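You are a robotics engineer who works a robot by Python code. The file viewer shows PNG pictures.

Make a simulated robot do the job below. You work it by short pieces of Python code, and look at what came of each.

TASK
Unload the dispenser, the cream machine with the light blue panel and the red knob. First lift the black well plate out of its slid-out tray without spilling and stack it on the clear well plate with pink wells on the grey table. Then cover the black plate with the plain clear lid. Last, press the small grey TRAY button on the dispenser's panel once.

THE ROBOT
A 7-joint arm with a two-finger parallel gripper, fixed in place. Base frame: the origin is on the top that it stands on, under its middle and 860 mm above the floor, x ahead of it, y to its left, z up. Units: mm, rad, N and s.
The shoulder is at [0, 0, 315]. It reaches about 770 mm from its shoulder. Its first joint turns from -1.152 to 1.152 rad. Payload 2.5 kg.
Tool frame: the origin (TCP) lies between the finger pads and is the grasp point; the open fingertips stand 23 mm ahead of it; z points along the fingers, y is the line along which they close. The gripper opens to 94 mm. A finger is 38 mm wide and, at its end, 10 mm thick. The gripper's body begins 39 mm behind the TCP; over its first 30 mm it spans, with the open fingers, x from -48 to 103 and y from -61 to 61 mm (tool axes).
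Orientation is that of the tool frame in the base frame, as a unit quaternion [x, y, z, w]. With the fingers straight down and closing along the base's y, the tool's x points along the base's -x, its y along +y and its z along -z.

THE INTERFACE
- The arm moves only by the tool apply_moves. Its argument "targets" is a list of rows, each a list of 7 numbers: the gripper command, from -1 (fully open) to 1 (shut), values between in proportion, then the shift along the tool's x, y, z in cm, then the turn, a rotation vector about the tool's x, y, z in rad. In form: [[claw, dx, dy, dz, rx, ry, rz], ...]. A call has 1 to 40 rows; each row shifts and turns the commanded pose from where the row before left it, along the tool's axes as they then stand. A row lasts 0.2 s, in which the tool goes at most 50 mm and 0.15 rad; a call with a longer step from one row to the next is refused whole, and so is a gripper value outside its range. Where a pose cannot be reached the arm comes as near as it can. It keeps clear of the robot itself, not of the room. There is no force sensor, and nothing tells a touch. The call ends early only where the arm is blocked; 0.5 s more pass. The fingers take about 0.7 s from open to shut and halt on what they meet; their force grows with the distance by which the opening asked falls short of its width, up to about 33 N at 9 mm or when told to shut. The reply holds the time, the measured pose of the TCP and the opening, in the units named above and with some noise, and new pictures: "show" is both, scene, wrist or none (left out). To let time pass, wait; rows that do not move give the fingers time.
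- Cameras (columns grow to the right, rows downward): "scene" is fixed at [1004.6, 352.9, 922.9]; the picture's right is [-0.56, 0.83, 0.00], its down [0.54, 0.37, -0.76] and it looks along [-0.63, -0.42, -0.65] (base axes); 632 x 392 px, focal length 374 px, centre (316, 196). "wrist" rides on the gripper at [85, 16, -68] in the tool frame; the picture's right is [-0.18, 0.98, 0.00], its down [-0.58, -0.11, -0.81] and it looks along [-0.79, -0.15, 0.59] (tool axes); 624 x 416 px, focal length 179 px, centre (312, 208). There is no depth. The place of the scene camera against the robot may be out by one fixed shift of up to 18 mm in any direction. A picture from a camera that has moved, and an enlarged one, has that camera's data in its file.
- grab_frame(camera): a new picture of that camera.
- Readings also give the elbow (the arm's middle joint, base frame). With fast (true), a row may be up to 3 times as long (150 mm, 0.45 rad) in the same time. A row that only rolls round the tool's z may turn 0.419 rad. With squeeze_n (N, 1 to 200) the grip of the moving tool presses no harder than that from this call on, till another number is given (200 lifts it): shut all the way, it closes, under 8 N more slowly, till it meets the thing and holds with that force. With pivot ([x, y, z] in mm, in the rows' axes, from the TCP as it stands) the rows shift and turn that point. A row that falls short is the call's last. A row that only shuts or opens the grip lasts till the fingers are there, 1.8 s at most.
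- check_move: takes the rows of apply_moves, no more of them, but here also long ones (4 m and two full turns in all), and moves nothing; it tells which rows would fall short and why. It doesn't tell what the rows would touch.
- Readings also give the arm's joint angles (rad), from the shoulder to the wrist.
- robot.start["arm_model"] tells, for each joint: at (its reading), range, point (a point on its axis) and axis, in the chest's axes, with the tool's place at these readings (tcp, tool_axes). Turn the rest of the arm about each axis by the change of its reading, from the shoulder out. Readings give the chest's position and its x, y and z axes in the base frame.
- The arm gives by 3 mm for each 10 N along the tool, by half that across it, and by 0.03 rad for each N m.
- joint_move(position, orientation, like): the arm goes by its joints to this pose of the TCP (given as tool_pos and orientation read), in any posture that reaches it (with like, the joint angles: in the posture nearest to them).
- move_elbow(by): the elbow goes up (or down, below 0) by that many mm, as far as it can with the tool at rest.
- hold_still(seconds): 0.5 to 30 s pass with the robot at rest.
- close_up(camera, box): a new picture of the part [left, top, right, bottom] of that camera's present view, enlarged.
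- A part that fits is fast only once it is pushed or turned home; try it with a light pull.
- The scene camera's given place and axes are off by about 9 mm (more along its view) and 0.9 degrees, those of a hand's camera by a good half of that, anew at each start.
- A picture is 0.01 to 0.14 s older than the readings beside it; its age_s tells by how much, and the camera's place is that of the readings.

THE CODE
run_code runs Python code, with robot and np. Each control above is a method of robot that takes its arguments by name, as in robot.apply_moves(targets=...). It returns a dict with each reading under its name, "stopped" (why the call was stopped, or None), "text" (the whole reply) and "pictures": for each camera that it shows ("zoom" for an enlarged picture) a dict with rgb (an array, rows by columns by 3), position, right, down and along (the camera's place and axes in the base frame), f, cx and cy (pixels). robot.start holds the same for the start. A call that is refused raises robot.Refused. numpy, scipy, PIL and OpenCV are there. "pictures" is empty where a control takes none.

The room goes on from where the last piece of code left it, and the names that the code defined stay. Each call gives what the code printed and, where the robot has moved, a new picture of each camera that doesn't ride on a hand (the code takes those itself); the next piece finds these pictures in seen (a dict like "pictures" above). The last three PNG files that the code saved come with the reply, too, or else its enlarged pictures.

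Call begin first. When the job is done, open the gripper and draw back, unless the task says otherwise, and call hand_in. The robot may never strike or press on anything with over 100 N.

Request:
begin()

```text
The code runs in /workdir/runs/start0.
t: 0.0
tool_pos: [274.9, -198.2, 544.4]
orientation: [0.0, 1.0, 0.0, 0.0]
grip_width: 93.8
joint angles: [0.614, 0.099, -0.012, 1.206, 0.0, 1.836, -0.627]
elbow: [47.6, -30.4, 608.9]
chest position: [0.0, -0.0, 315.0]
chest axes: [[1.0, 0.0004, 0.0], [-0.0004, 1.0, 0.0], [0.0, 0.0, 1.0]]
at 0 s; pictures: scene
```

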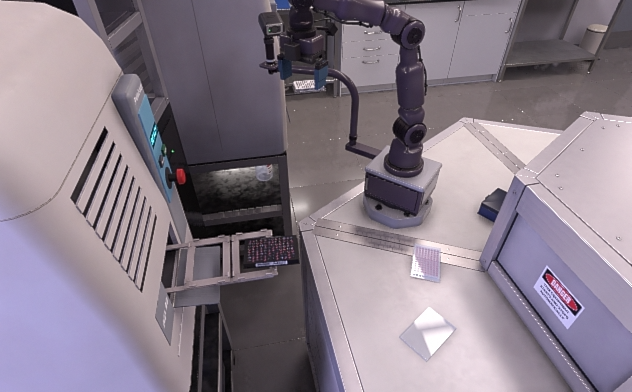

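```python
from PIL import Image
import json
print(robot.start.keys())
print(robot.start['arm_model'])
print({k:v for k,v in robot.start['pictures']['scene'].items() if k!='rgb'})
def save(p,name,scale=1):
    im=Image.fromarray(np.asarray(p['rgb']).astype(np.uint8))
    if scale!=1: im=im.resize((int(im.width*scale),int(im.height*scale)),Image.LANCZOS)
    im.save(name)
r=robot.grab_frame(camera='wrist'); print(r['text'])
w0=r['pictures']['wrist']; save(w0,'w0.png',2)
print({k:v for k,v in w0.items() if k!='rgb'})
z1=robot.close_up(camera='scene',box=[160,200,320,320]); print(z1['text']); save(z1['pictures']['zoom'],'z1.png')
z2=robot.close_up(camera='scene',box=[350,225,510,370]); save(z2['pictures']['zoom'],'z2.png')
print({k:v for k,v in z2['pictures']['zoom'].items() if k!='rgb'}, z2['pictures']['zoom']['rgb'].shape)
```

```text
dict_keys(['stopped', 'text', 't', 'tool_pos', 'orientation', 'grip_width', 'joint angles', 'elbow', 'chest position', 'chest axes', 'pictures', 'arm_model'])
{'at': [0.61348, 0.09983, -0.01187, 1.20567, 0.00052, 1.83609, -0.62588], 'range': [[-1.11701, 1.11701], [-1.46608, 2.05949], [-2.56563, 2.56563], [0.03491, 2.56563], [-2.86234, 2.86234], [-2.00713, 2.00713], [-3.00197, 3.00197]], 'point': [[0.0, 0.0, -115.0], [0.0, 0.0, 0.0], [7.3, -5.2, 89.6], [46.5, -33.2, 295.8], [115.9, -83.2, 347.4], [275.5, -198.4, 400.9], [275.5, -198.4, 336.9]], 'axis': [[0.0, 0.0, -1.0], [0.5758, 0.8176, 0.0], [0.0815, -0.0574, 0.995], [0.5855, 0.8107, -0.0012], [0.7825, -0.5647, 0.2622], [0.5853, 0.8108, -0.0006], [-0.0004, -0.0005, -1.0]], 'slides': [False, False, False, False, False, False, False], 'tcp': [275.4, -198.4, 229.9], 'tool_axes': [[-1.0, -0.0006, 0.0004], [-0.0006, 1.0, -0.0005], [-0.0004, -0.0005, -1.0]]}
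{'position': array([1004.6,  352.9,  922.9]), 'right': array([-0.5603,  0.8283,  0.    ]), 'down': array([ 0.5399,  0.3652, -0.7584]), 'along': array([-0.6281, -0.4249, -0.6518]), 'f': 373.5, 'cx': 316.0, 'cy': 196.0, 'age_s': 0.078}
taken
{'position': array([ 192. , -182.8,  612.6]), 'right': array([ 0.1816,  0.9834, -0.0011]), 'down': array([ 0.5821, -0.1066,  0.8061]), 'along': array([ 0.7927, -0.147 , -0.5917]), 'f': 179.4, 'cx': 312.0, 'cy': 208.0, 'age_s': 0.048}
3.27 times; it has an f, cx and cy of its own
{'position': array([1004.6,  352.9,  922.9]), 'right': array([-0.5603,  0.8283,  0.    ]), 'down': array([ 0.5399,  0.3652, -0.7584]), 'along': array([-0.6281, -0.4249, -0.6518]), 'f': 1009.7, 'cx': 7.8, 'cy': -78.4, 'age_s': 0.078} (392, 632, 3)
at 0 s; pictures: w0.png, z1.png, z2.png
```

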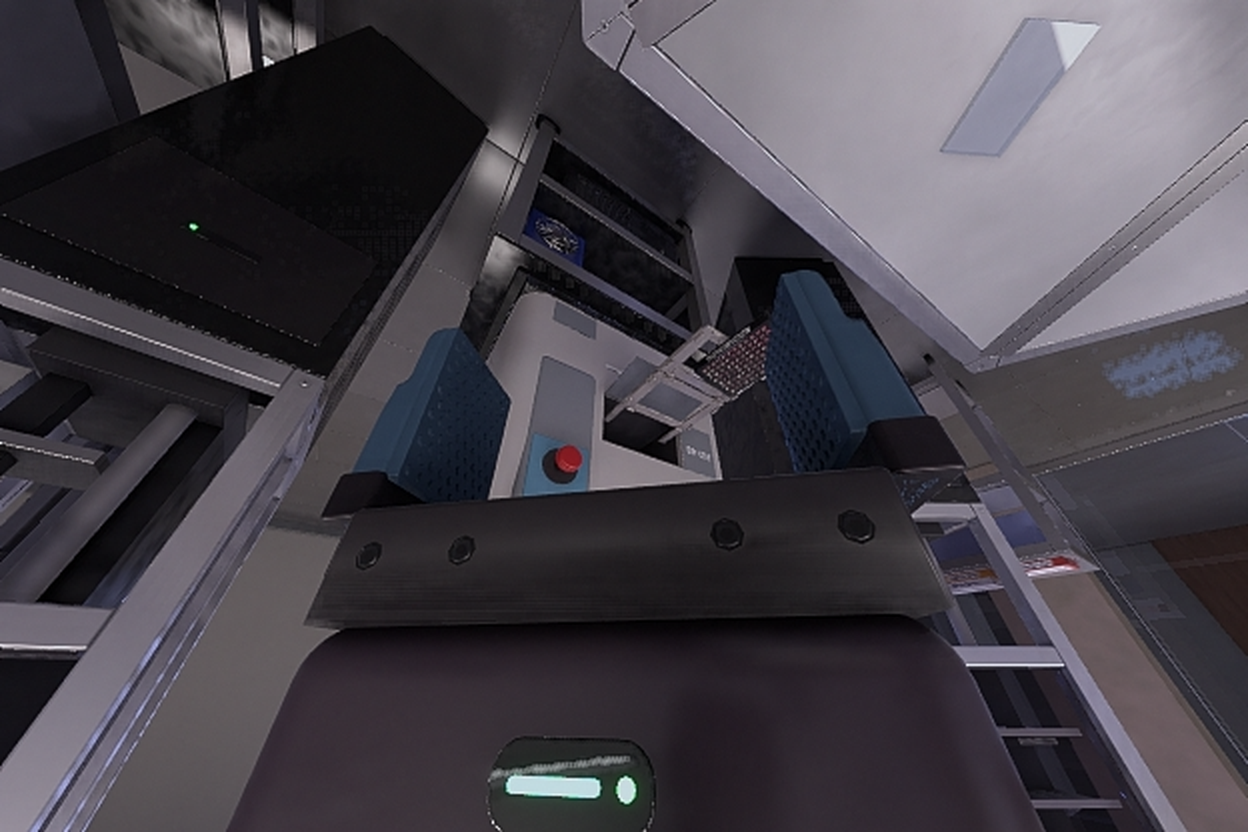

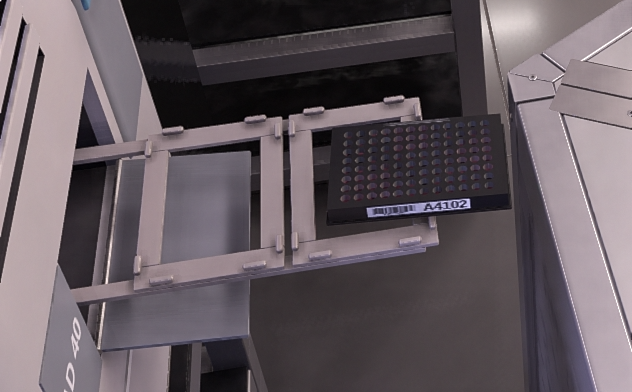

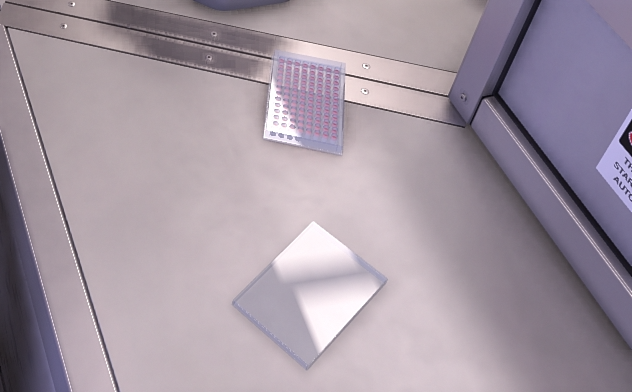

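```python
def zoom(cam,box,name,scale=2):
    z=robot.close_up(camera=cam,box=box)['pictures']['zoom']; save(z,name,scale); return z
za=zoom('scene',[215,215,320,285],'za.png')
zb=zoom('scene',[105,70,225,210],'zb.png')
zc=zoom('wrist',[290,140,410,240],'zc.png')
def ray(p,u,v):
    d=np.array(p['along'])+np.array(p['right'])*(u-p['cx'])/p['f']+np.array(p['down'])*(v-p['cy'])/p['f']
    return np.array(p['position'],float),d/np.linalg.norm(d)
def onz(p,u,v,z):
    o,d=ray(p,u,v); return o+d*(z-o[2])/d[2]
def proj(p,X):
    d=np.asarray(X,float)-np.array(p['position']); zz=d@np.array(p['along'])
    return np.stack([p['cx']+p['f']*(d@np.array(p['right']))/zz,p['cy']+p['f']*(d@np.array(p['down']))/zz],-1)
def tri(*obs):
    A=np.zeros((3,3));b=np.zeros(3)
    for p,u,v in obs:
        o,d=ray(p,u,v);M=np.eye(3)-np.outer(d,d);A+=M;b+=M@o
    X=np.linalg.solve(A,b)
    return X,[np.round(proj(p,X)-[u,v],1) for p,u,v in obs]
s0=robot.start['pictures']['scene']
Z2=z2['pictures']['zoom'];Z1=z1['pictures']['zoom']
for z in (0,):
  print([onz(Z2,u,v,z).round() for u,v in [(273,52),(346,63),(342,155),(262,140)]])
  print([onz(Z2,u,v,z).round() for u,v in [(313,221),(387,281),(307,369),(232,303)]])
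print(tri((s0,181,176),(w0,568/2,459/2)))
print(tri((Z1,415,100),(w0,710/2,327/2)))
```

```text
[array([136., 156.,   0.]), array([103., 236.,   0.]), array([236., 279.,   0.]), array([267., 197.,   0.])]
[array([334., 283.,   0.]), array([357., 369.,   0.]), array([486., 336.,   0.]), array([465., 252.,   0.])]
(array([ 591.56961844, -328.99958962,  370.50234356]), [array([-2. , -1.8]), array([ 1.6, -1.7])])
(array([ 519.52319089, -123.09760389,  233.34658121]), [array([-7. , -1.8]), array([ 1.8, -1.3])])
at 0 s; pictures: za.png, zb.png, zc.png
```

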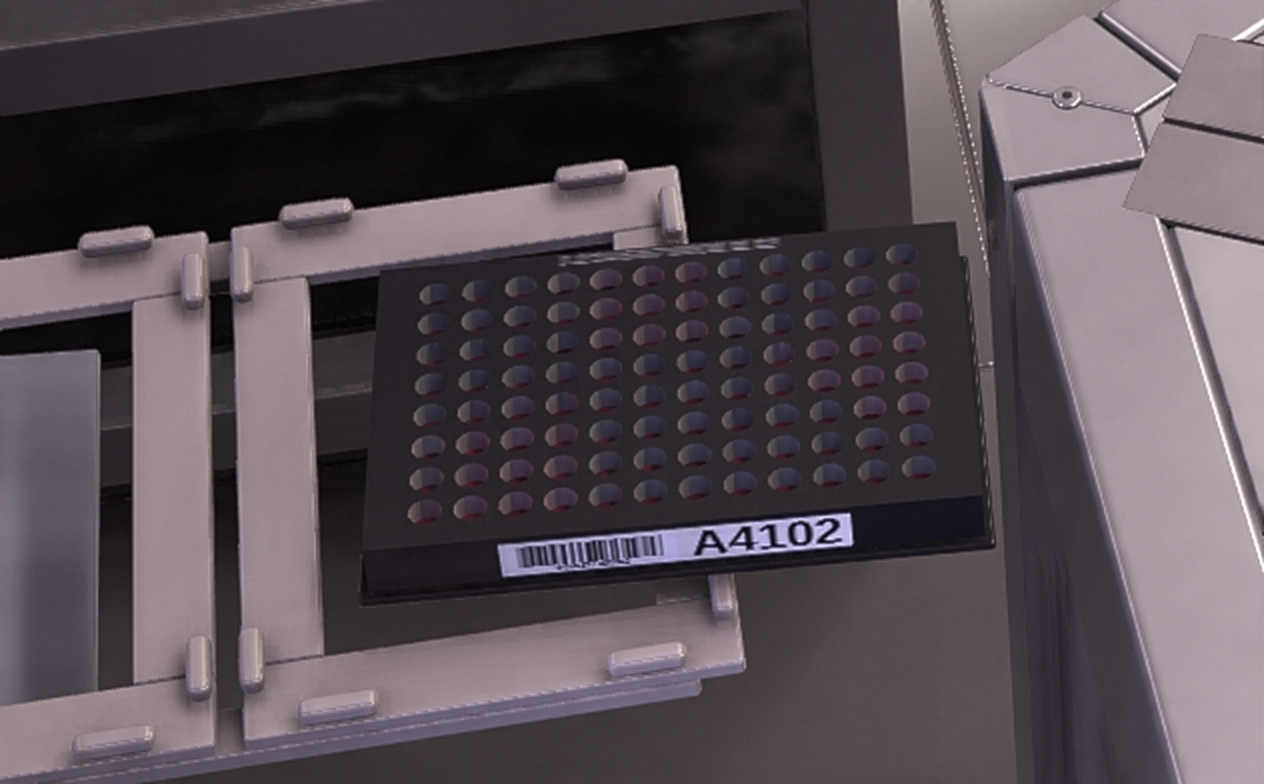

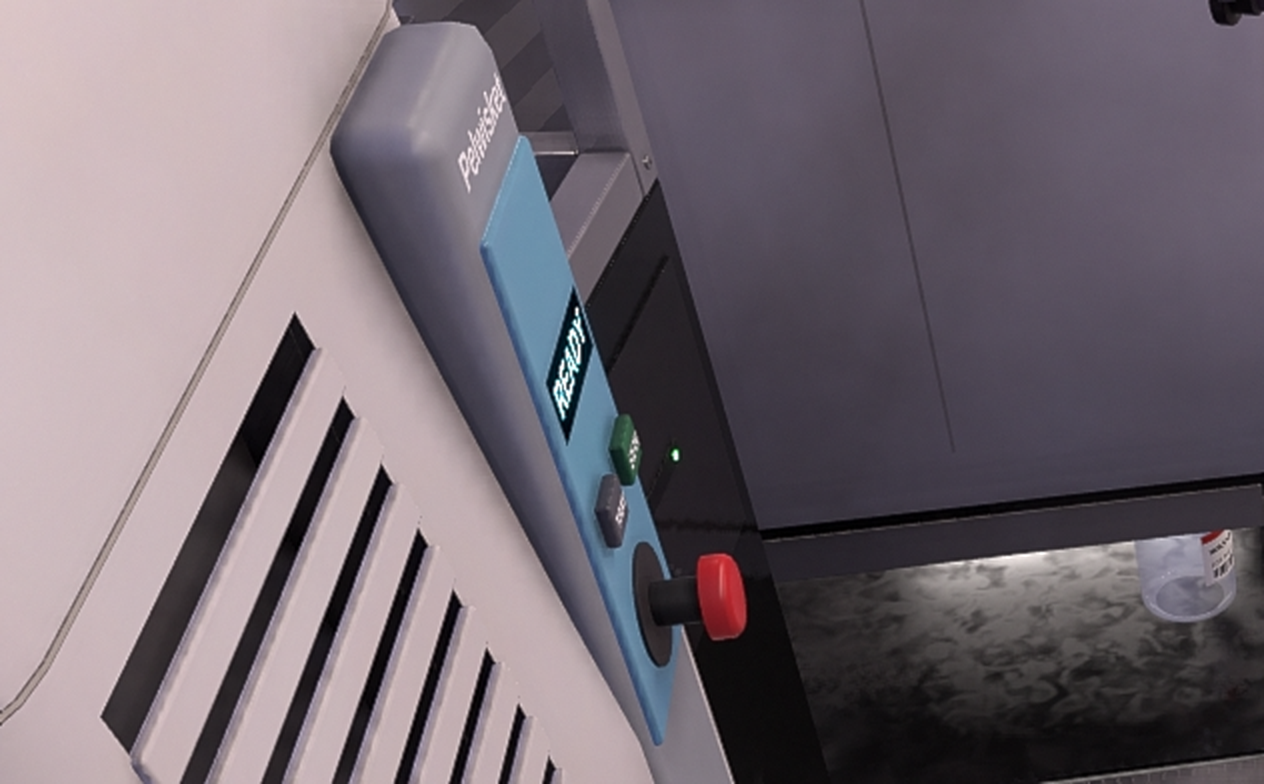

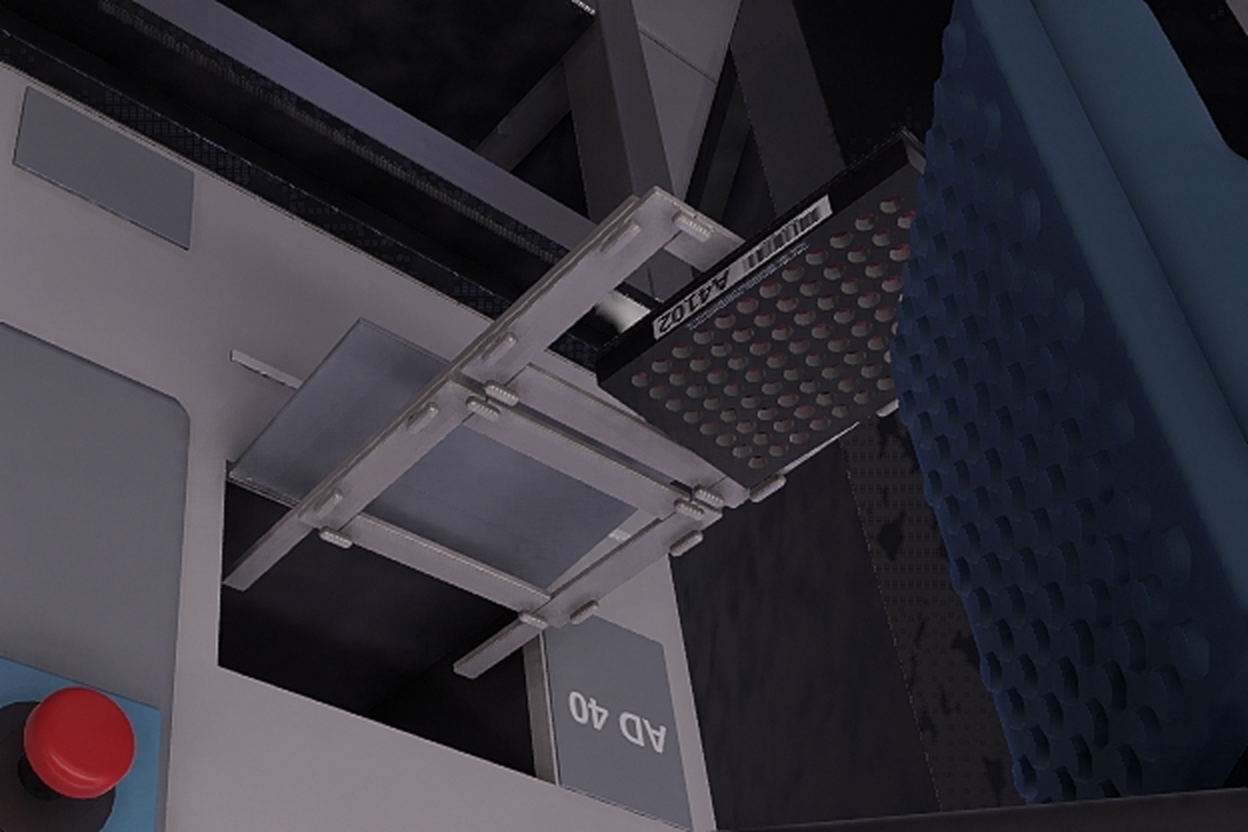

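```python
from scipy.spatial.transform import Rotation as Rot
from scipy.optimize import least_squares
import cv2
np.set_printoptions(suppress=True,precision=2,linewidth=150)
def fit_flat(obs,x0):
    # obs: list of (pic, model xyz, uv); fit x,y,z,yaw
    def res(x):
        Rz=Rot.from_euler('z',x[3]).as_matrix()
        return np.concatenate([(proj(p,np.array(m,float)@Rz.T+x[:3])-np.array(uv)).ravel() for p,m,uv in obs])
    s=least_squares(res,x0); return s.x,np.degrees(s.x[3]),np.sqrt(np.mean(s.fun**2))
m=[[-49.5,31.5,0],[49.5,31.5,0],[49.5,-31.5,0],[-49.5,-31.5,0]]
uv=np.array([(435,294),(901,254),(918,467),(424,512)])/2
print(fit_flat([(za,m,uv)],[520,-80,230,2.0]))
zd=zoom('scene',[385,232,465,288],'zd.png')
ze=zoom('scene',[380,300,480,365],'ze.png')
```

```text
(array([580.13, -61.89, 257.65,   2.28]), np.float64(130.52510807615627), np.float64(2.3458516821492523))
at 0 s; pictures: zd.png, ze.png
```

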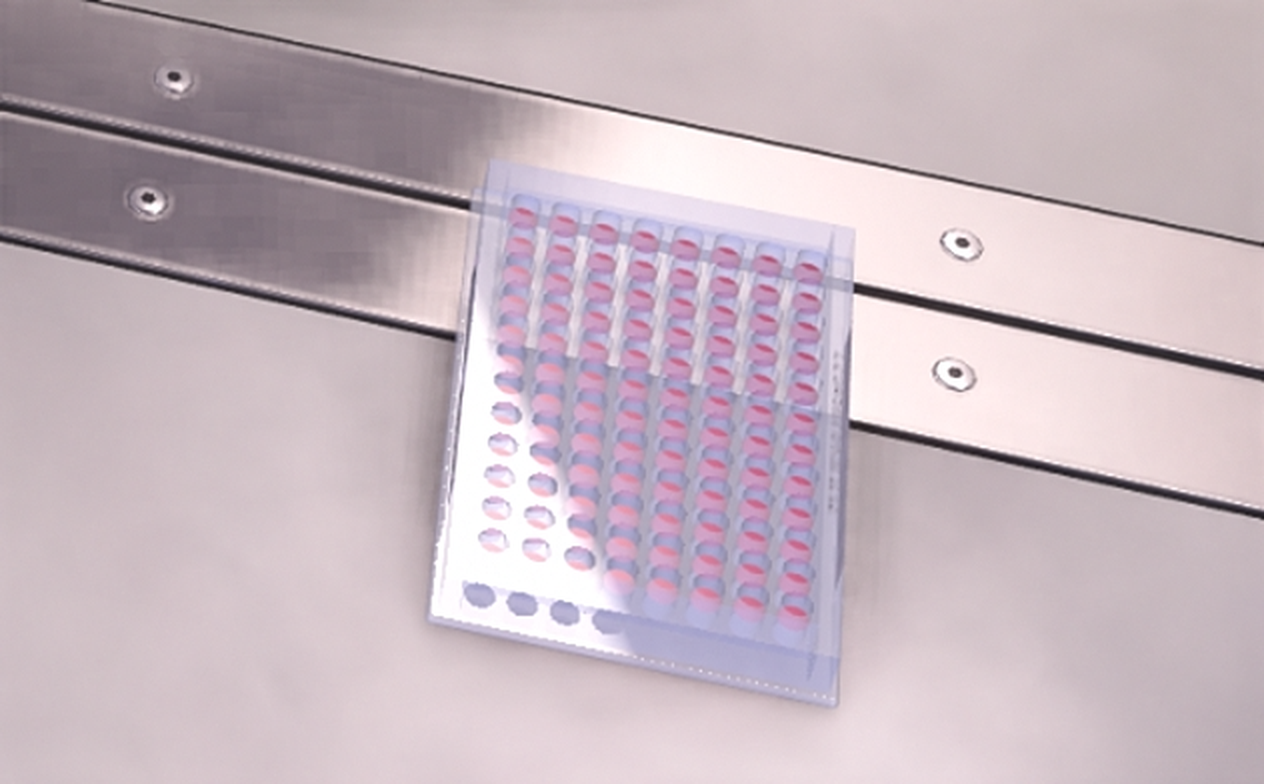

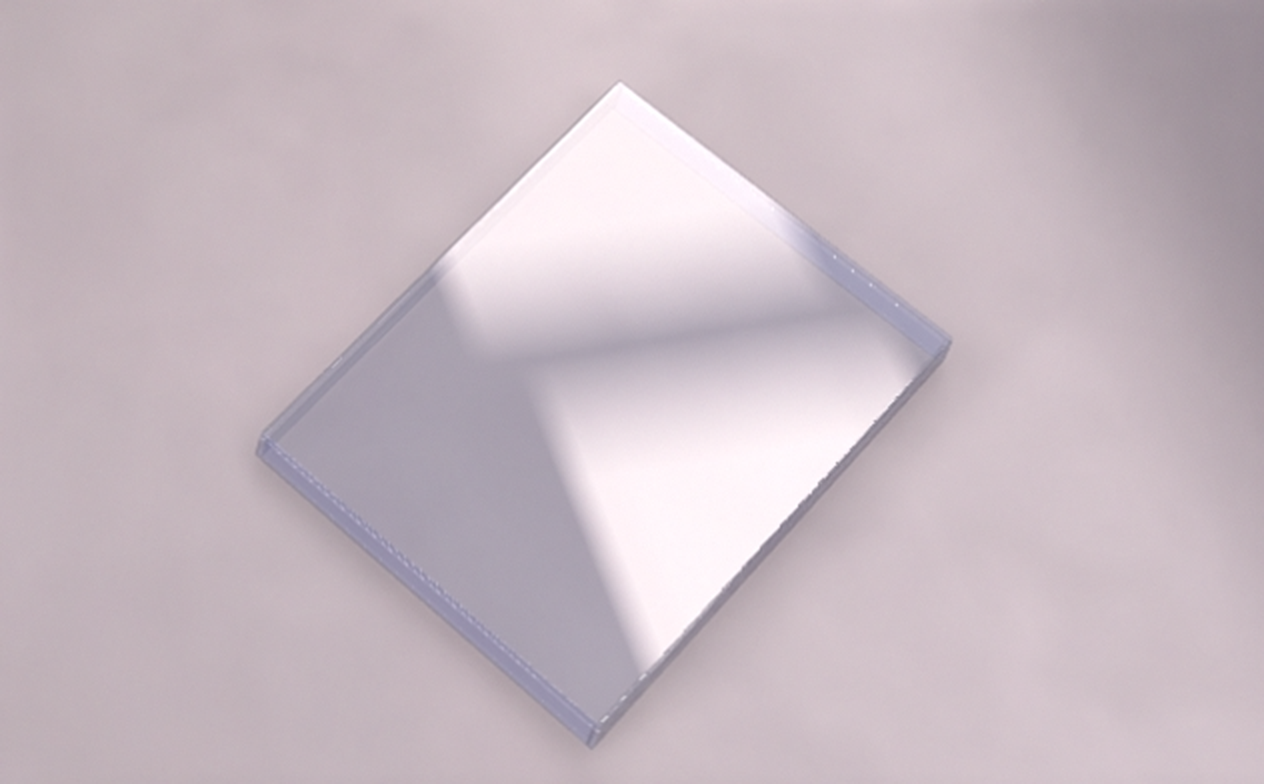

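```python
ST={'pos':np.array(robot.start['tool_pos'],float),'R':Rot.from_quat(robot.start['orientation']),'g':-1.0}
def upd(r):
    ST['pos']=np.array(r['tool_pos'],float);ST['R']=Rot.from_quat(r['orientation']);ST['r']=r
def Rdown(yaw,pitch=0):
    a=np.radians(yaw);x=np.array([np.cos(a),np.sin(a),0]);z=np.array([0,0,-1.]);y=np.cross(z,x)
    return Rot.from_matrix(np.c_[x,y,z])*Rot.from_euler('y',pitch,degrees=True)
def plan(p0,R0,p1,R1,g,step=30,rstep=0.1,smooth=True):
    p1=np.array(p1,float);rv=(R0.inv()*R1).as_rotvec()
    k=1.5 if smooth else 1
    n=int(max(1,np.ceil(k*np.linalg.norm(p1-p0)/step),np.ceil(k*np.linalg.norm(rv)/rstep)))
    s=np.linspace(0,1,n+1)
    if smooth: s=3*s**2-2*s**3
    rows=[]
    for i in range(n):
        Ra=R0*Rot.from_rotvec(rv*s[i]);d=Ra.inv().apply((p1-p0)*(s[i+1]-s[i]))/10
        rows.append([float(g),*map(float,d),*map(float,rv*(s[i+1]-s[i]))])
    return rows
def show(r):
    R=ST['R'].as_matrix()
    print('t',r['t'],'pos',ST['pos'],'yaw %.2f'%np.degrees(np.arctan2(R[1,0],R[0,0])),'z',np.round(R[:,2],4).tolist(),'w',r['grip_width'],'J',r['joint angles'],'stop',r['stopped'])
def run(rows,**kw):
    for i in range(0,len(rows),40):
        r=robot.apply_moves(targets=rows[i:i+40],**kw);upd(r)
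        if r['stopped']: print('STOPPED',r['text']);break
    show(r);return r
def goto(p,R=None,g=None,step=30,rstep=0.1,**kw):
    if R is None:R=ST['R']
    if g is not None: ST['g']=g
    return run(plan(ST['pos'],ST['R'],p,R,ST['g'],step,rstep),**kw)
def chk(p,R):
    rv=(ST['R'].inv()*R).as_rotvec();d=ST['R'].inv().apply(np.array(p)-ST['pos'])/10
    print(robot.check_move(targets=[[ST['g'],*map(float,d),*map(float,rv)]])['text'])
def cur():
    r=robot.hold_still(seconds=0.5);upd(r);return r
def wpic(name=None,box=None,scale=2):
    r=robot.grab_frame(camera='wrist') if box is None else robot.close_up(camera='wrist',box=[int(b) for b in box])
    p=r['pictures']['wrist' if box is None else 'zoom']
    p['tpos']=ST['pos'].copy();p['tR']=ST['R']
    if name: save(p,name,scale)
    return p
chk([520,-10,400],Rdown(130))
r=goto([520,-10,400],Rdown(130))
w1=wpic('w1.png')
print(w1['position'],ST['pos']+ST['R'].apply([85,16,-68]))
```

```text
every row is in reach
t 4.0 pos [520.7 -10.2 400. ] yaw 129.95 z [0.0036, -0.0017, -1.0] w 93.8 J [0.04, 0.747, 0.056, 0.735, -0.038, 1.66, 0.869] stop None
[477.5  66.1 467.7] [478.15  65.35 467.72]
at 4 s; pictures: scene, w1.png
```

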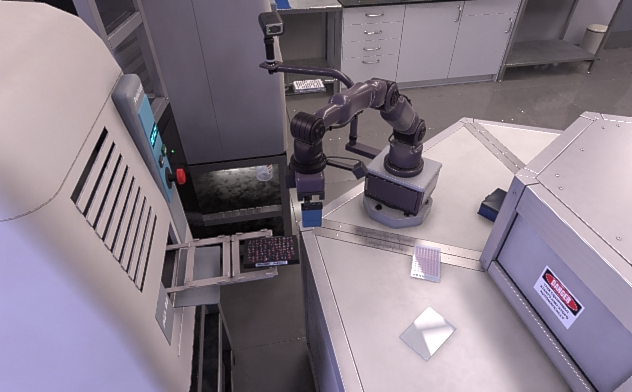

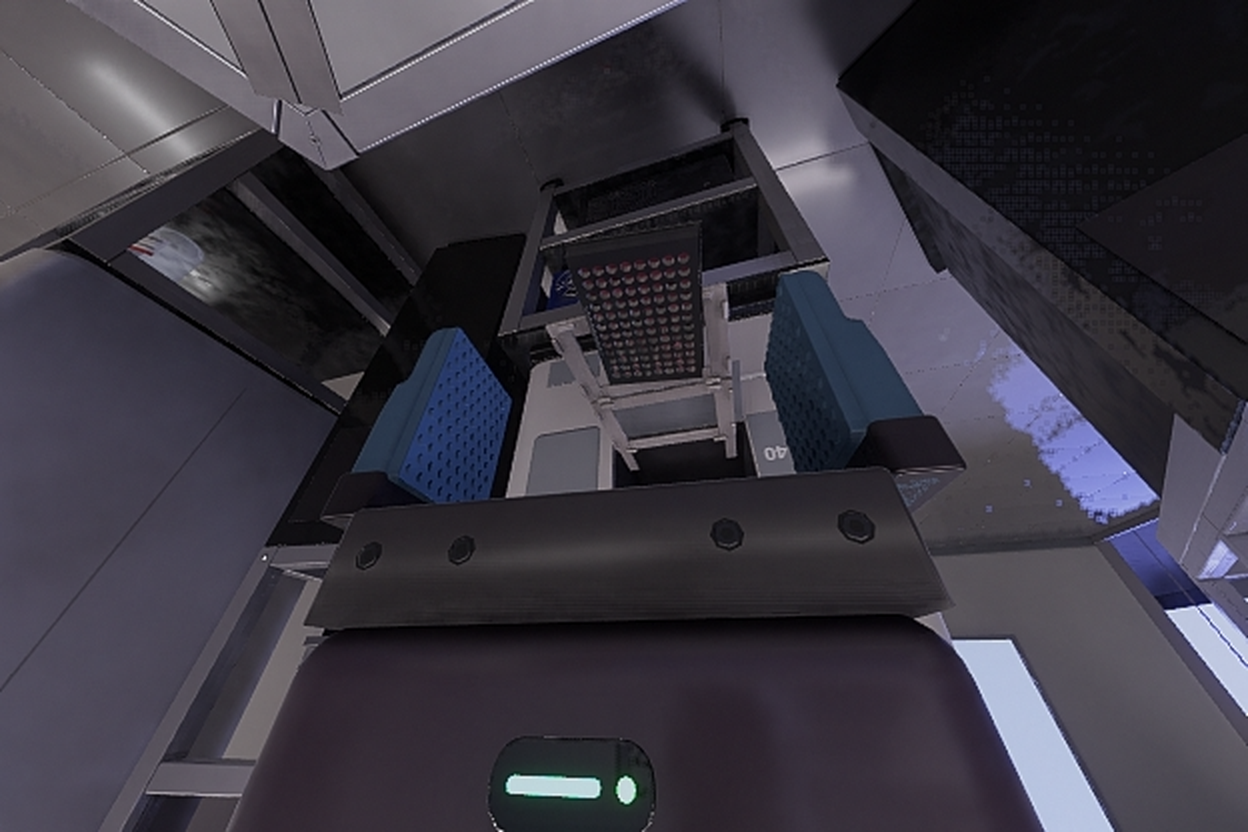

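```python
a1=wpic('a1.png',[240,100,400,207])
r=goto([530,-22,345],Rdown(130))
a2=wpic('a2.png',[220,100,410,227])
zs=zoom('scene',[200,190,350,300],'zs.png')
```

```text
t 5.0 pos [529.1 -20.9 343.6] yaw 129.95 z [0.0018, -0.0008, -1.0] w 93.8 J [0.063, 0.77, 0.051, 0.883, -0.035, 1.489, 0.848] stop None
at 5 s; pictures: scene, a1.png, a2.png, zs.png
```

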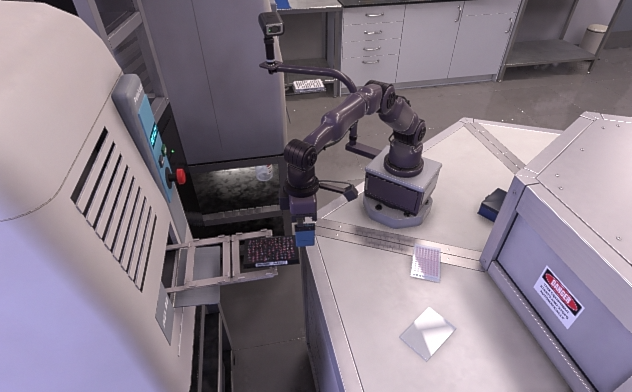

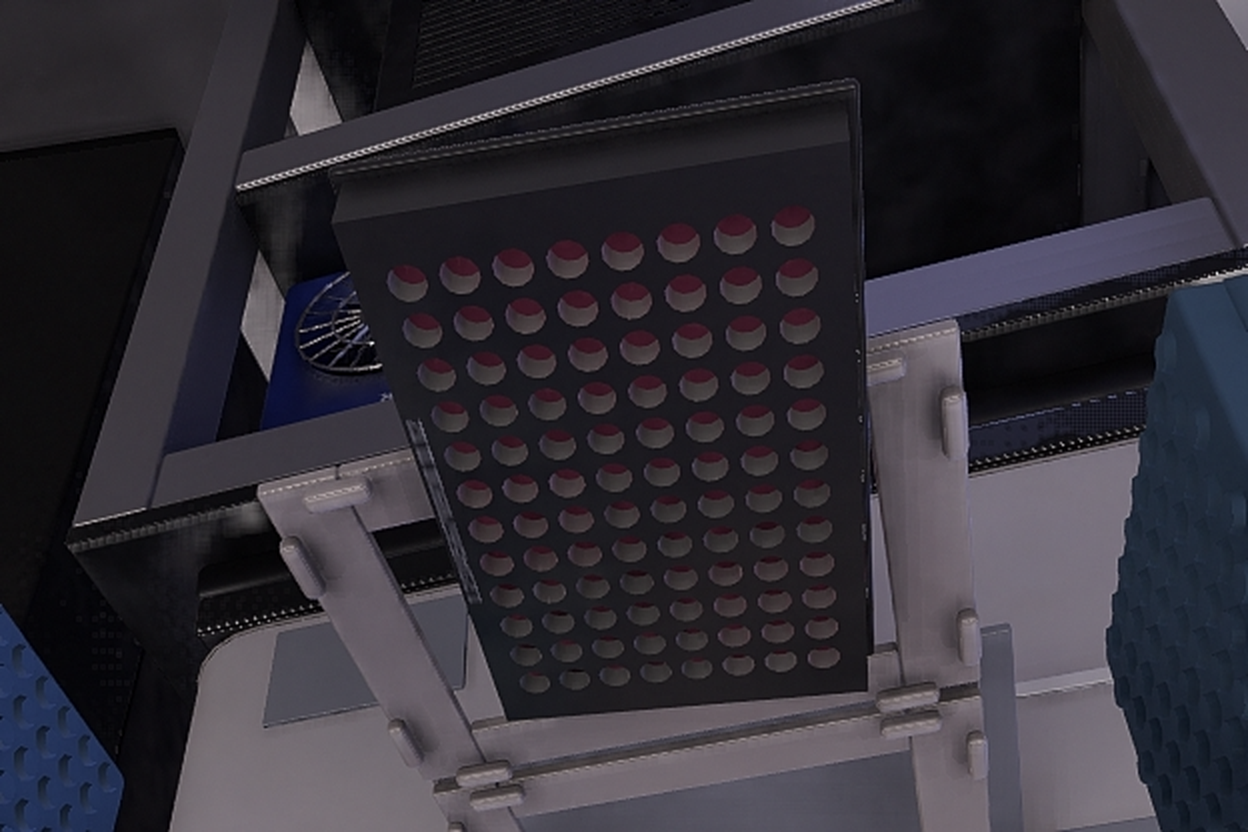

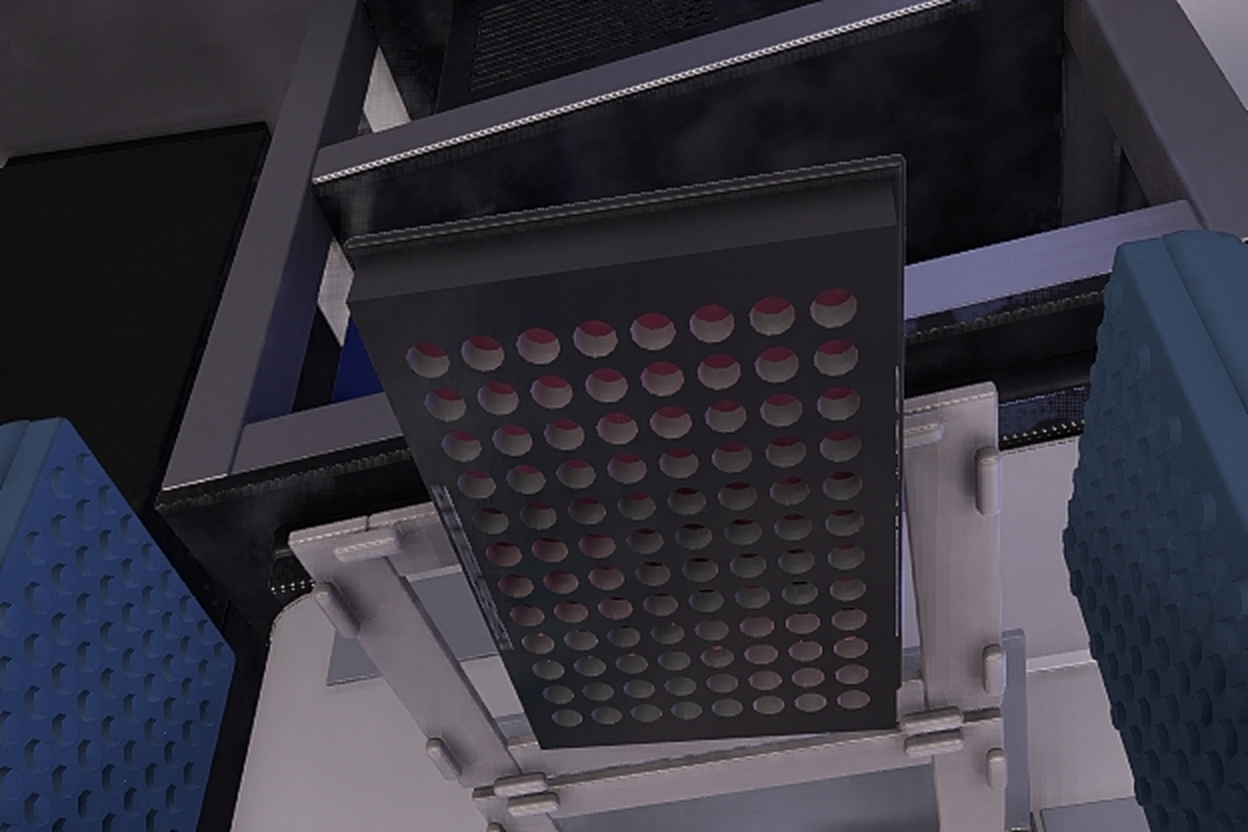

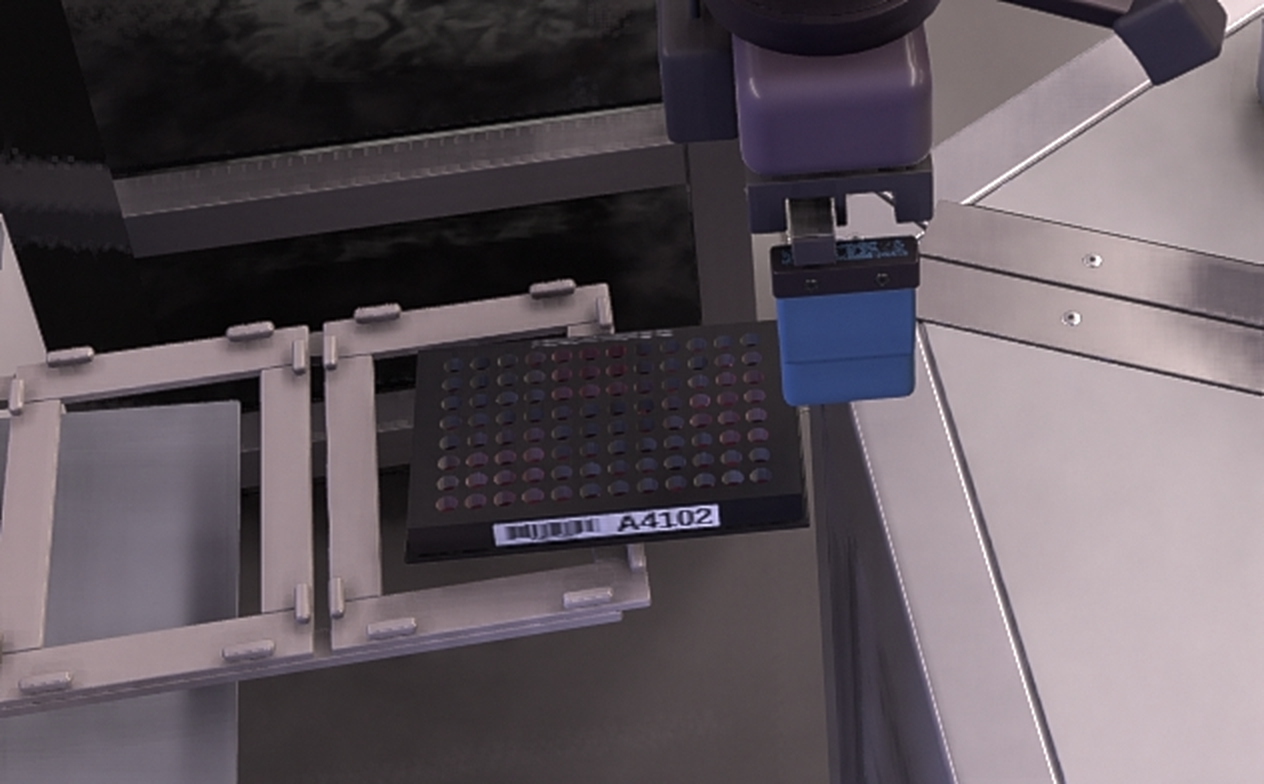

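```python
from scipy import ndimage as ndi
GX,GY=np.meshgrid((np.arange(12)-5.5)*9,(np.arange(8)-3.5)*9)
GRID=np.c_[GX.ravel(),GY.ravel(),np.zeros(96)]
def wells(p,m4,uv4,rad=3.3,name=None,it=3):
    # uv in continuous px coords (pixel centre = i+0.5)
    H=cv2.findHomography(np.array(m4,float)[:,:2],np.array(uv4,float))[0]
    img=np.asarray(p['rgb']).astype(np.float32)
    S=8
    for k in range(it):
        A=np.array([[1/S,0,-70],[0,1/S,-50],[0,0,1.]])
        M=np.array([[1,0,-.5],[0,1,-.5],[0,0,1]])@H@A
        rect=cv2.warpPerspective(img,M,(140*S,100*S),flags=cv2.INTER_CUBIC|cv2.WARP_INVERSE_MAP)
        gx=ndi.gaussian_filter(rect,(1.5,1.5,0),order=(0,1,0));gy=ndi.gaussian_filter(rect,(1.5,1.5,0),order=(1,0,0))
        th=np.linspace(0,2*np.pi,36,endpoint=False);sc=np.zeros(rect.shape[:2])
        for t in th:
            g=np.sqrt(np.linalg.norm(gx*np.cos(t)+gy*np.sin(t),axis=2))
            sc+=np.roll(g,(-int(round(rad*S*np.sin(t))),-int(round(rad*S*np.cos(t)))),(0,1))
        sc=ndi.gaussian_filter(sc,1.5)
        pts=[]
        for x,y,_ in GRID:
            cx,cy=int(round((x+70)*S)),int(round((y+50)*S));w=12
            sub=sc[cy-w:cy+w+1,cx-w:cx+w+1];j,i=np.unravel_index(sub.argmax(),sub.shape)
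            pts.append([(cx-w+i)/S-70,(cy-w+j)/S-50])
        pts=np.array(pts);uv=cv2.perspectiveTransform(pts[None],H)[0]
        H,mask=cv2.findHomography(GRID[:,:2],uv,cv2.RANSAC,1.0)
    mask=mask.ravel()>0
    if name:
        rr=np.clip(rect*(150/np.percentile(rect,80)),0,255).astype(np.uint8).copy()
        for q in pts[mask]: cv2.circle(rr,(int((q[0]+70)*S),int((q[1]+50)*S)),int(rad*S),(0,255,0),1)
        Image.fromarray(rr).save(name)
    return GRID[mask],uv[mask],H
# model: +x toward robot end (yaw~130), +y = left of it
mw=[[49.5,31.5,0],[49.5,-31.5,0],[-49.5,-31.5,0],[-49.5,31.5,0]]
O={}
O['a1']=(a1,)+wells(a1,mw,np.array([(407,283),(793,227),(823,657),(535,682)])/2,name='r1.png')
O['a2']=(a2,)+wells(a2,mw,np.array([(428,359),(834,307),(853,699),(567,717)])/2,name='r2.png')
O['za']=(za,)+wells(za,m,uv,name='r3.png')
def pnp(p,M,U,x0):
    def res(x): return (proj(p,Rot.from_euler('xyz',x[3:],degrees=True).apply(M)+x[:3])-U).ravel()
    s=least_squares(res,x0);return s.x,np.sqrt(np.mean(s.fun**2)),len(M)
for k,(p,M,U,H) in O.items(): print(k,pnp(p,M,U,[570,-60,250,0,0,130]))
```

```text
a1 (array([575.79, -78.43, 259.38,  -3.65,  -0.13, 130.74]), np.float64(0.008498026759021263), 96)
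a2 (array([575.56, -79.39, 259.39,  -3.63,  -0.13, 130.68]), np.float64(0.04124256887821744), 96)
za (array([585.19, -56.82, 265.55,  -3.97,  -0.51, 130.29]), np.float64(0.07826662974161946), 96)
at 5 s; pictures: r1.png, r2.png, r3.png
```

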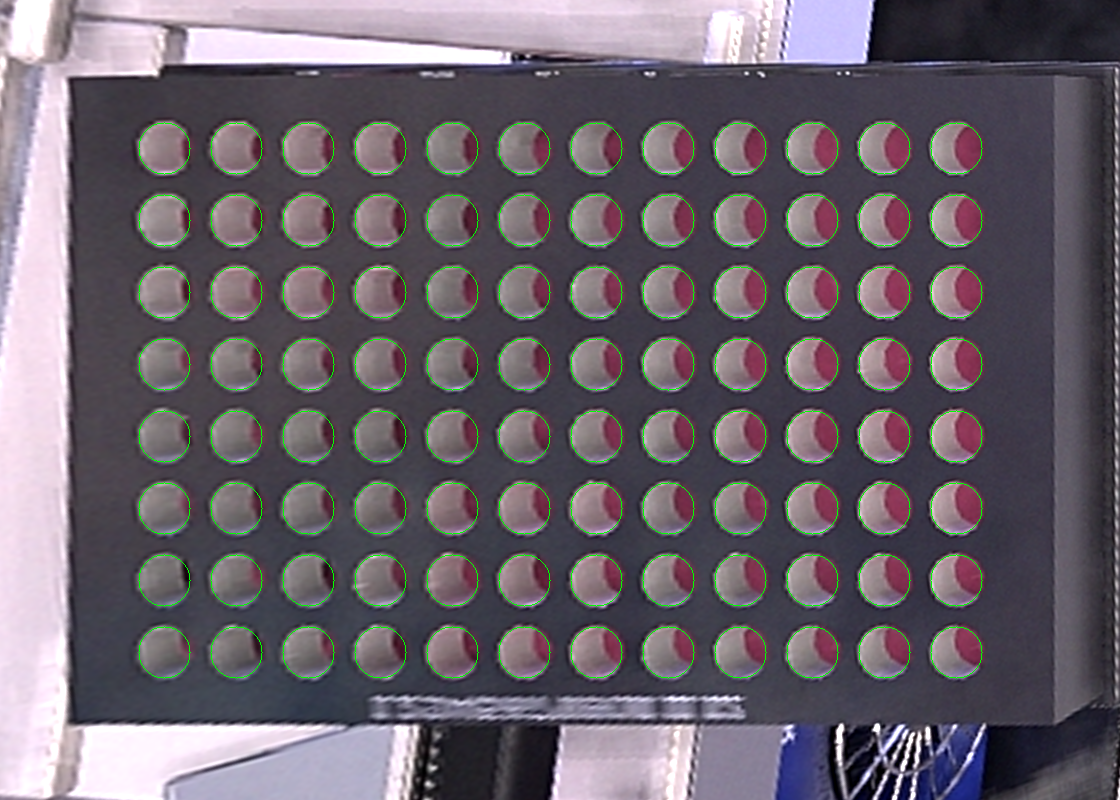

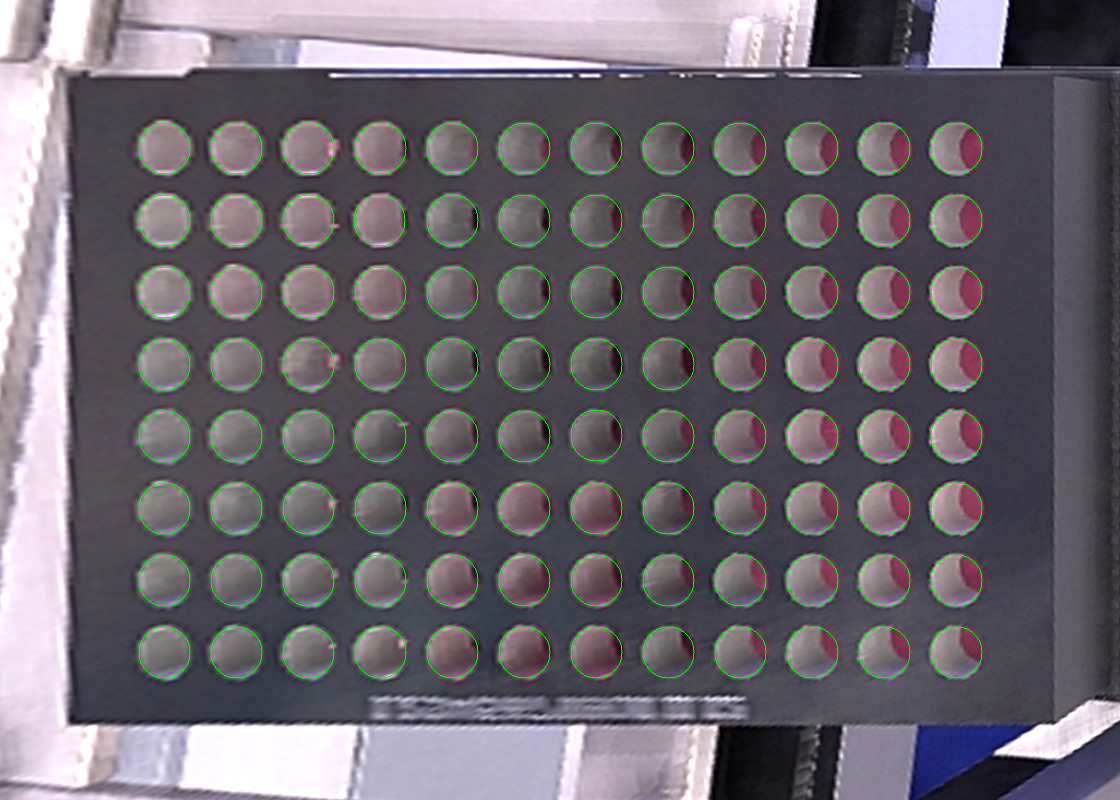

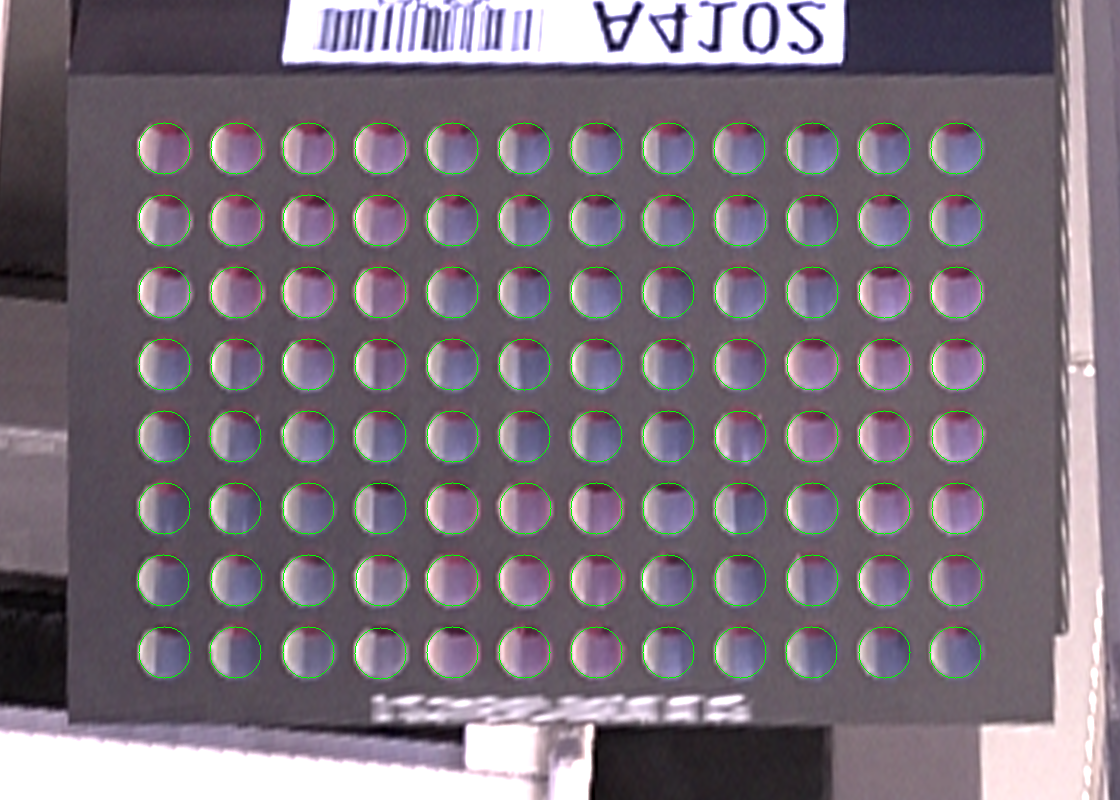

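```python
PB=np.array([575.7,-79,259.4,-3.64,-0.13,130.7])
def poseR(x): return Rot.from_euler('xyz',x[3:6],degrees=True)
def shoot(X,name,margin=12,size=(64,43),scale=2):
    p=wpic()
    c=np.array([[sx*size[0],sy*size[1],0] for sx in(-1,1) for sy in(-1,1)])
    u=proj(p,poseR(X).apply(c)+X[:3]);lo=u.min(0)-margin;hi=u.max(0)+margin
    lo=np.maximum(lo,0);hi=np.minimum(hi,[624,416])
    return wpic(name,[*lo,*hi],scale)
def autow(p,X,name=None,**k):
    return (p,)+wells(p,mw,proj(p,poseR(X).apply(mw)+X[:3]),name=name,**k)
chk([576,-79,272],Rdown(130.7)); chk([576,-79,310],Rdown(130.7)); chk([560,-60,330],Rdown(130.7))
r=goto([490,-79,350],Rdown(175)); a3=shoot(PB,'a3.png',30)
r=goto([500,-140,345],Rdown(220)); a4=shoot(PB,'a4.png',30)
```

```text
every row is in reach
would fall short: row 1 (row 1: the arm is stretched; short by 6.0 mm and 0.0 rad; no clear posture reaches the last pose from here; it does with the tool turned by [0.349, -0.401, 0.0] rad about the base axes)
every row is in reach
t 7.9 pos [490.6 -79.9 352. ] yaw 175.19 z [-0.0059, 0.0023, -1.0] w 93.8 J [0.264, 0.63, 0.182, 1.101, -0.106, 1.426, -0.017] stop None
t 10.7 pos [ 500.7 -140.2  345.6] yaw -140.01 z [0.0007, -0.0019, -1.0] w 93.8 J [0.421, 0.737, 0.3, 0.96, -0.201, 1.468, -0.873] stop None
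at 11 s; pictures: scene, a3.png, a4.png
```

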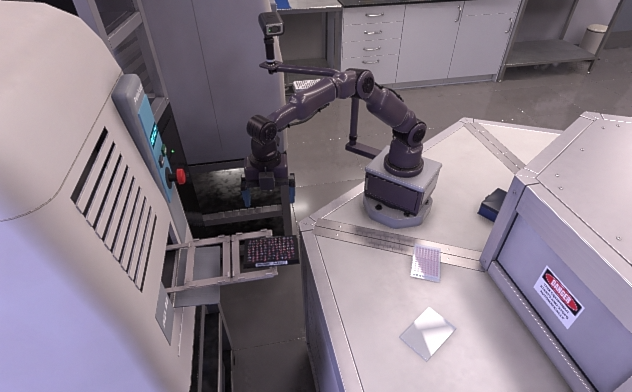

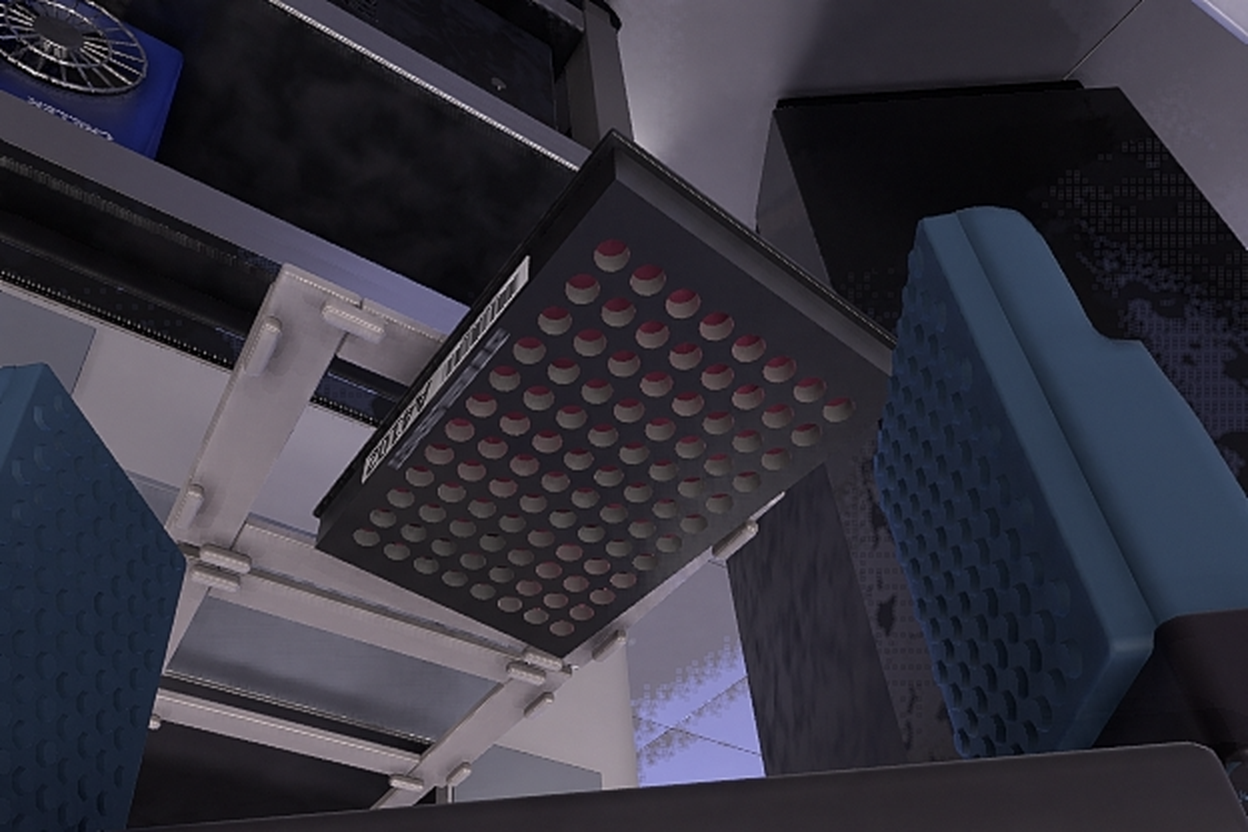

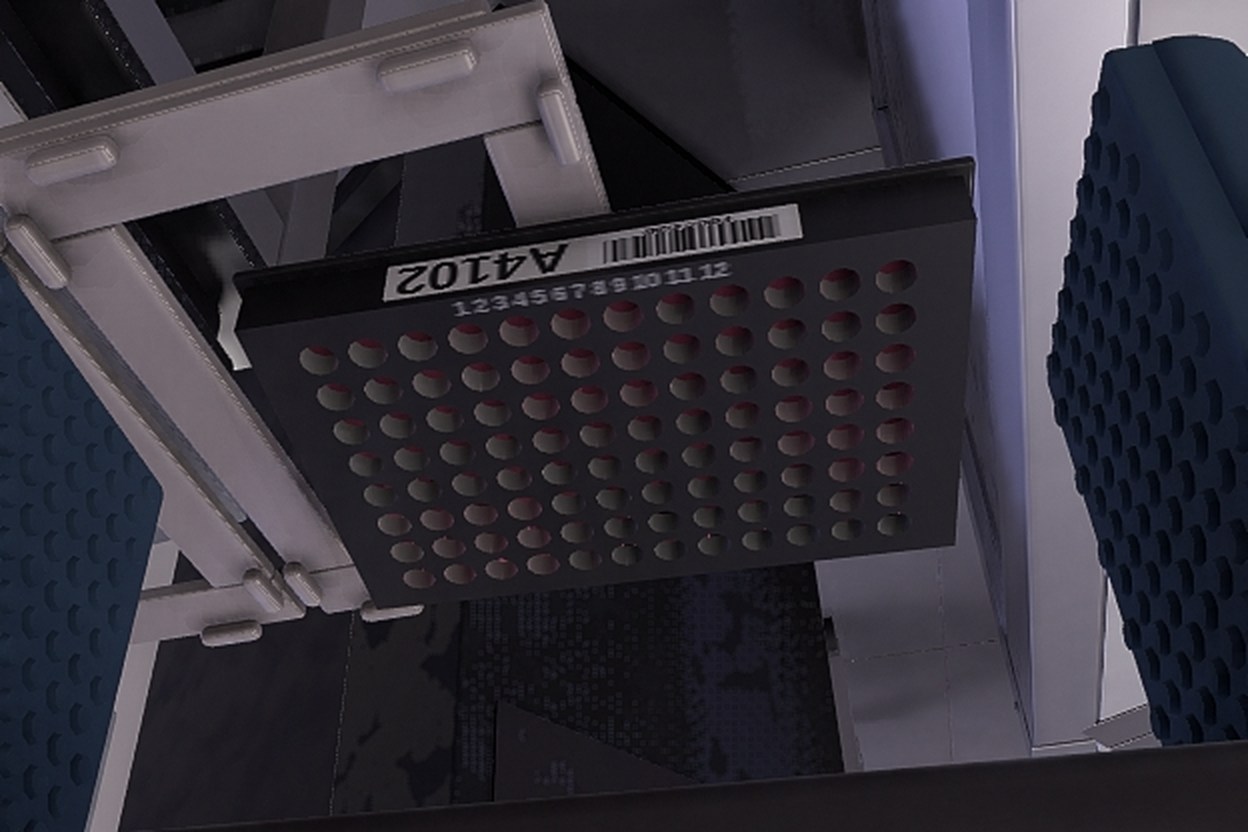

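```python
r=goto([490,-70,390],Rdown(170,-20)); a5=shoot(PB,None,20)
r=goto([500,0,370],Rdown(130,15)); a6=shoot(PB,None,20)
r=goto([555,5,335],Rdown(92)); a7=shoot(PB,'a7.png',30)
for k,p in dict(a3=a3,a4=a4,a5=a5,a6=a6,a7=a7).items():
    O[k]=autow(p,PB,name='r_'+k+'.png' if k in('a5','a6') else None,it=5)
    print(k,pnp(*O[k][:3],PB))
```

```text
t 13.9 pos [489.  -70.2 389.9] yaw 169.96 z [0.3352, -0.0571, -0.9404] w 93.8 J [0.264, 0.382, 0.171, 1.395, -0.096, 1.025, 0.094] stop None
t 17.0 pos [500.7   0.5 370. ] yaw 130.11 z [-0.1662, 0.1932, -0.967] w 93.8 J [0.11, 0.778, 0.113, 0.801, 0.113, 1.735, 0.857] stop None
t 19.7 pos [553.5   5.2 334.6] yaw 91.62 z [0.0014, 0.0043, -1.0] w 93.8 J [-0.033, 0.909, -0.075, 0.66, 0.065, 1.573, 1.529] stop None
a3 (array([574.63, -80.95, 258.56,  -3.62,  -0.18, 130.67]), np.float64(0.0575613144199928), 96)
a4 (array([576.62, -77.08, 258.99,  -3.43,  -0.06, 130.63]), np.float64(0.14593741255330295), 81)
a5 (array([575.14, -80.83, 258.53,  -3.57,  -0.02, 130.7 ]), np.float64(0.04621313340487157), 96)
a6 (array([576.88, -81.12, 255.43,  -3.66,  -0.16, 130.64]), np.float64(0.21305646320626973), 76)
a7 (array([579.09, -77.01, 259.75,  -3.72,  -0.17, 130.6 ]), np.float64(0.13232673211537196), 96)
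at 20 s; pictures: scene, a7.png, r_a5.png, r_a6.png
```

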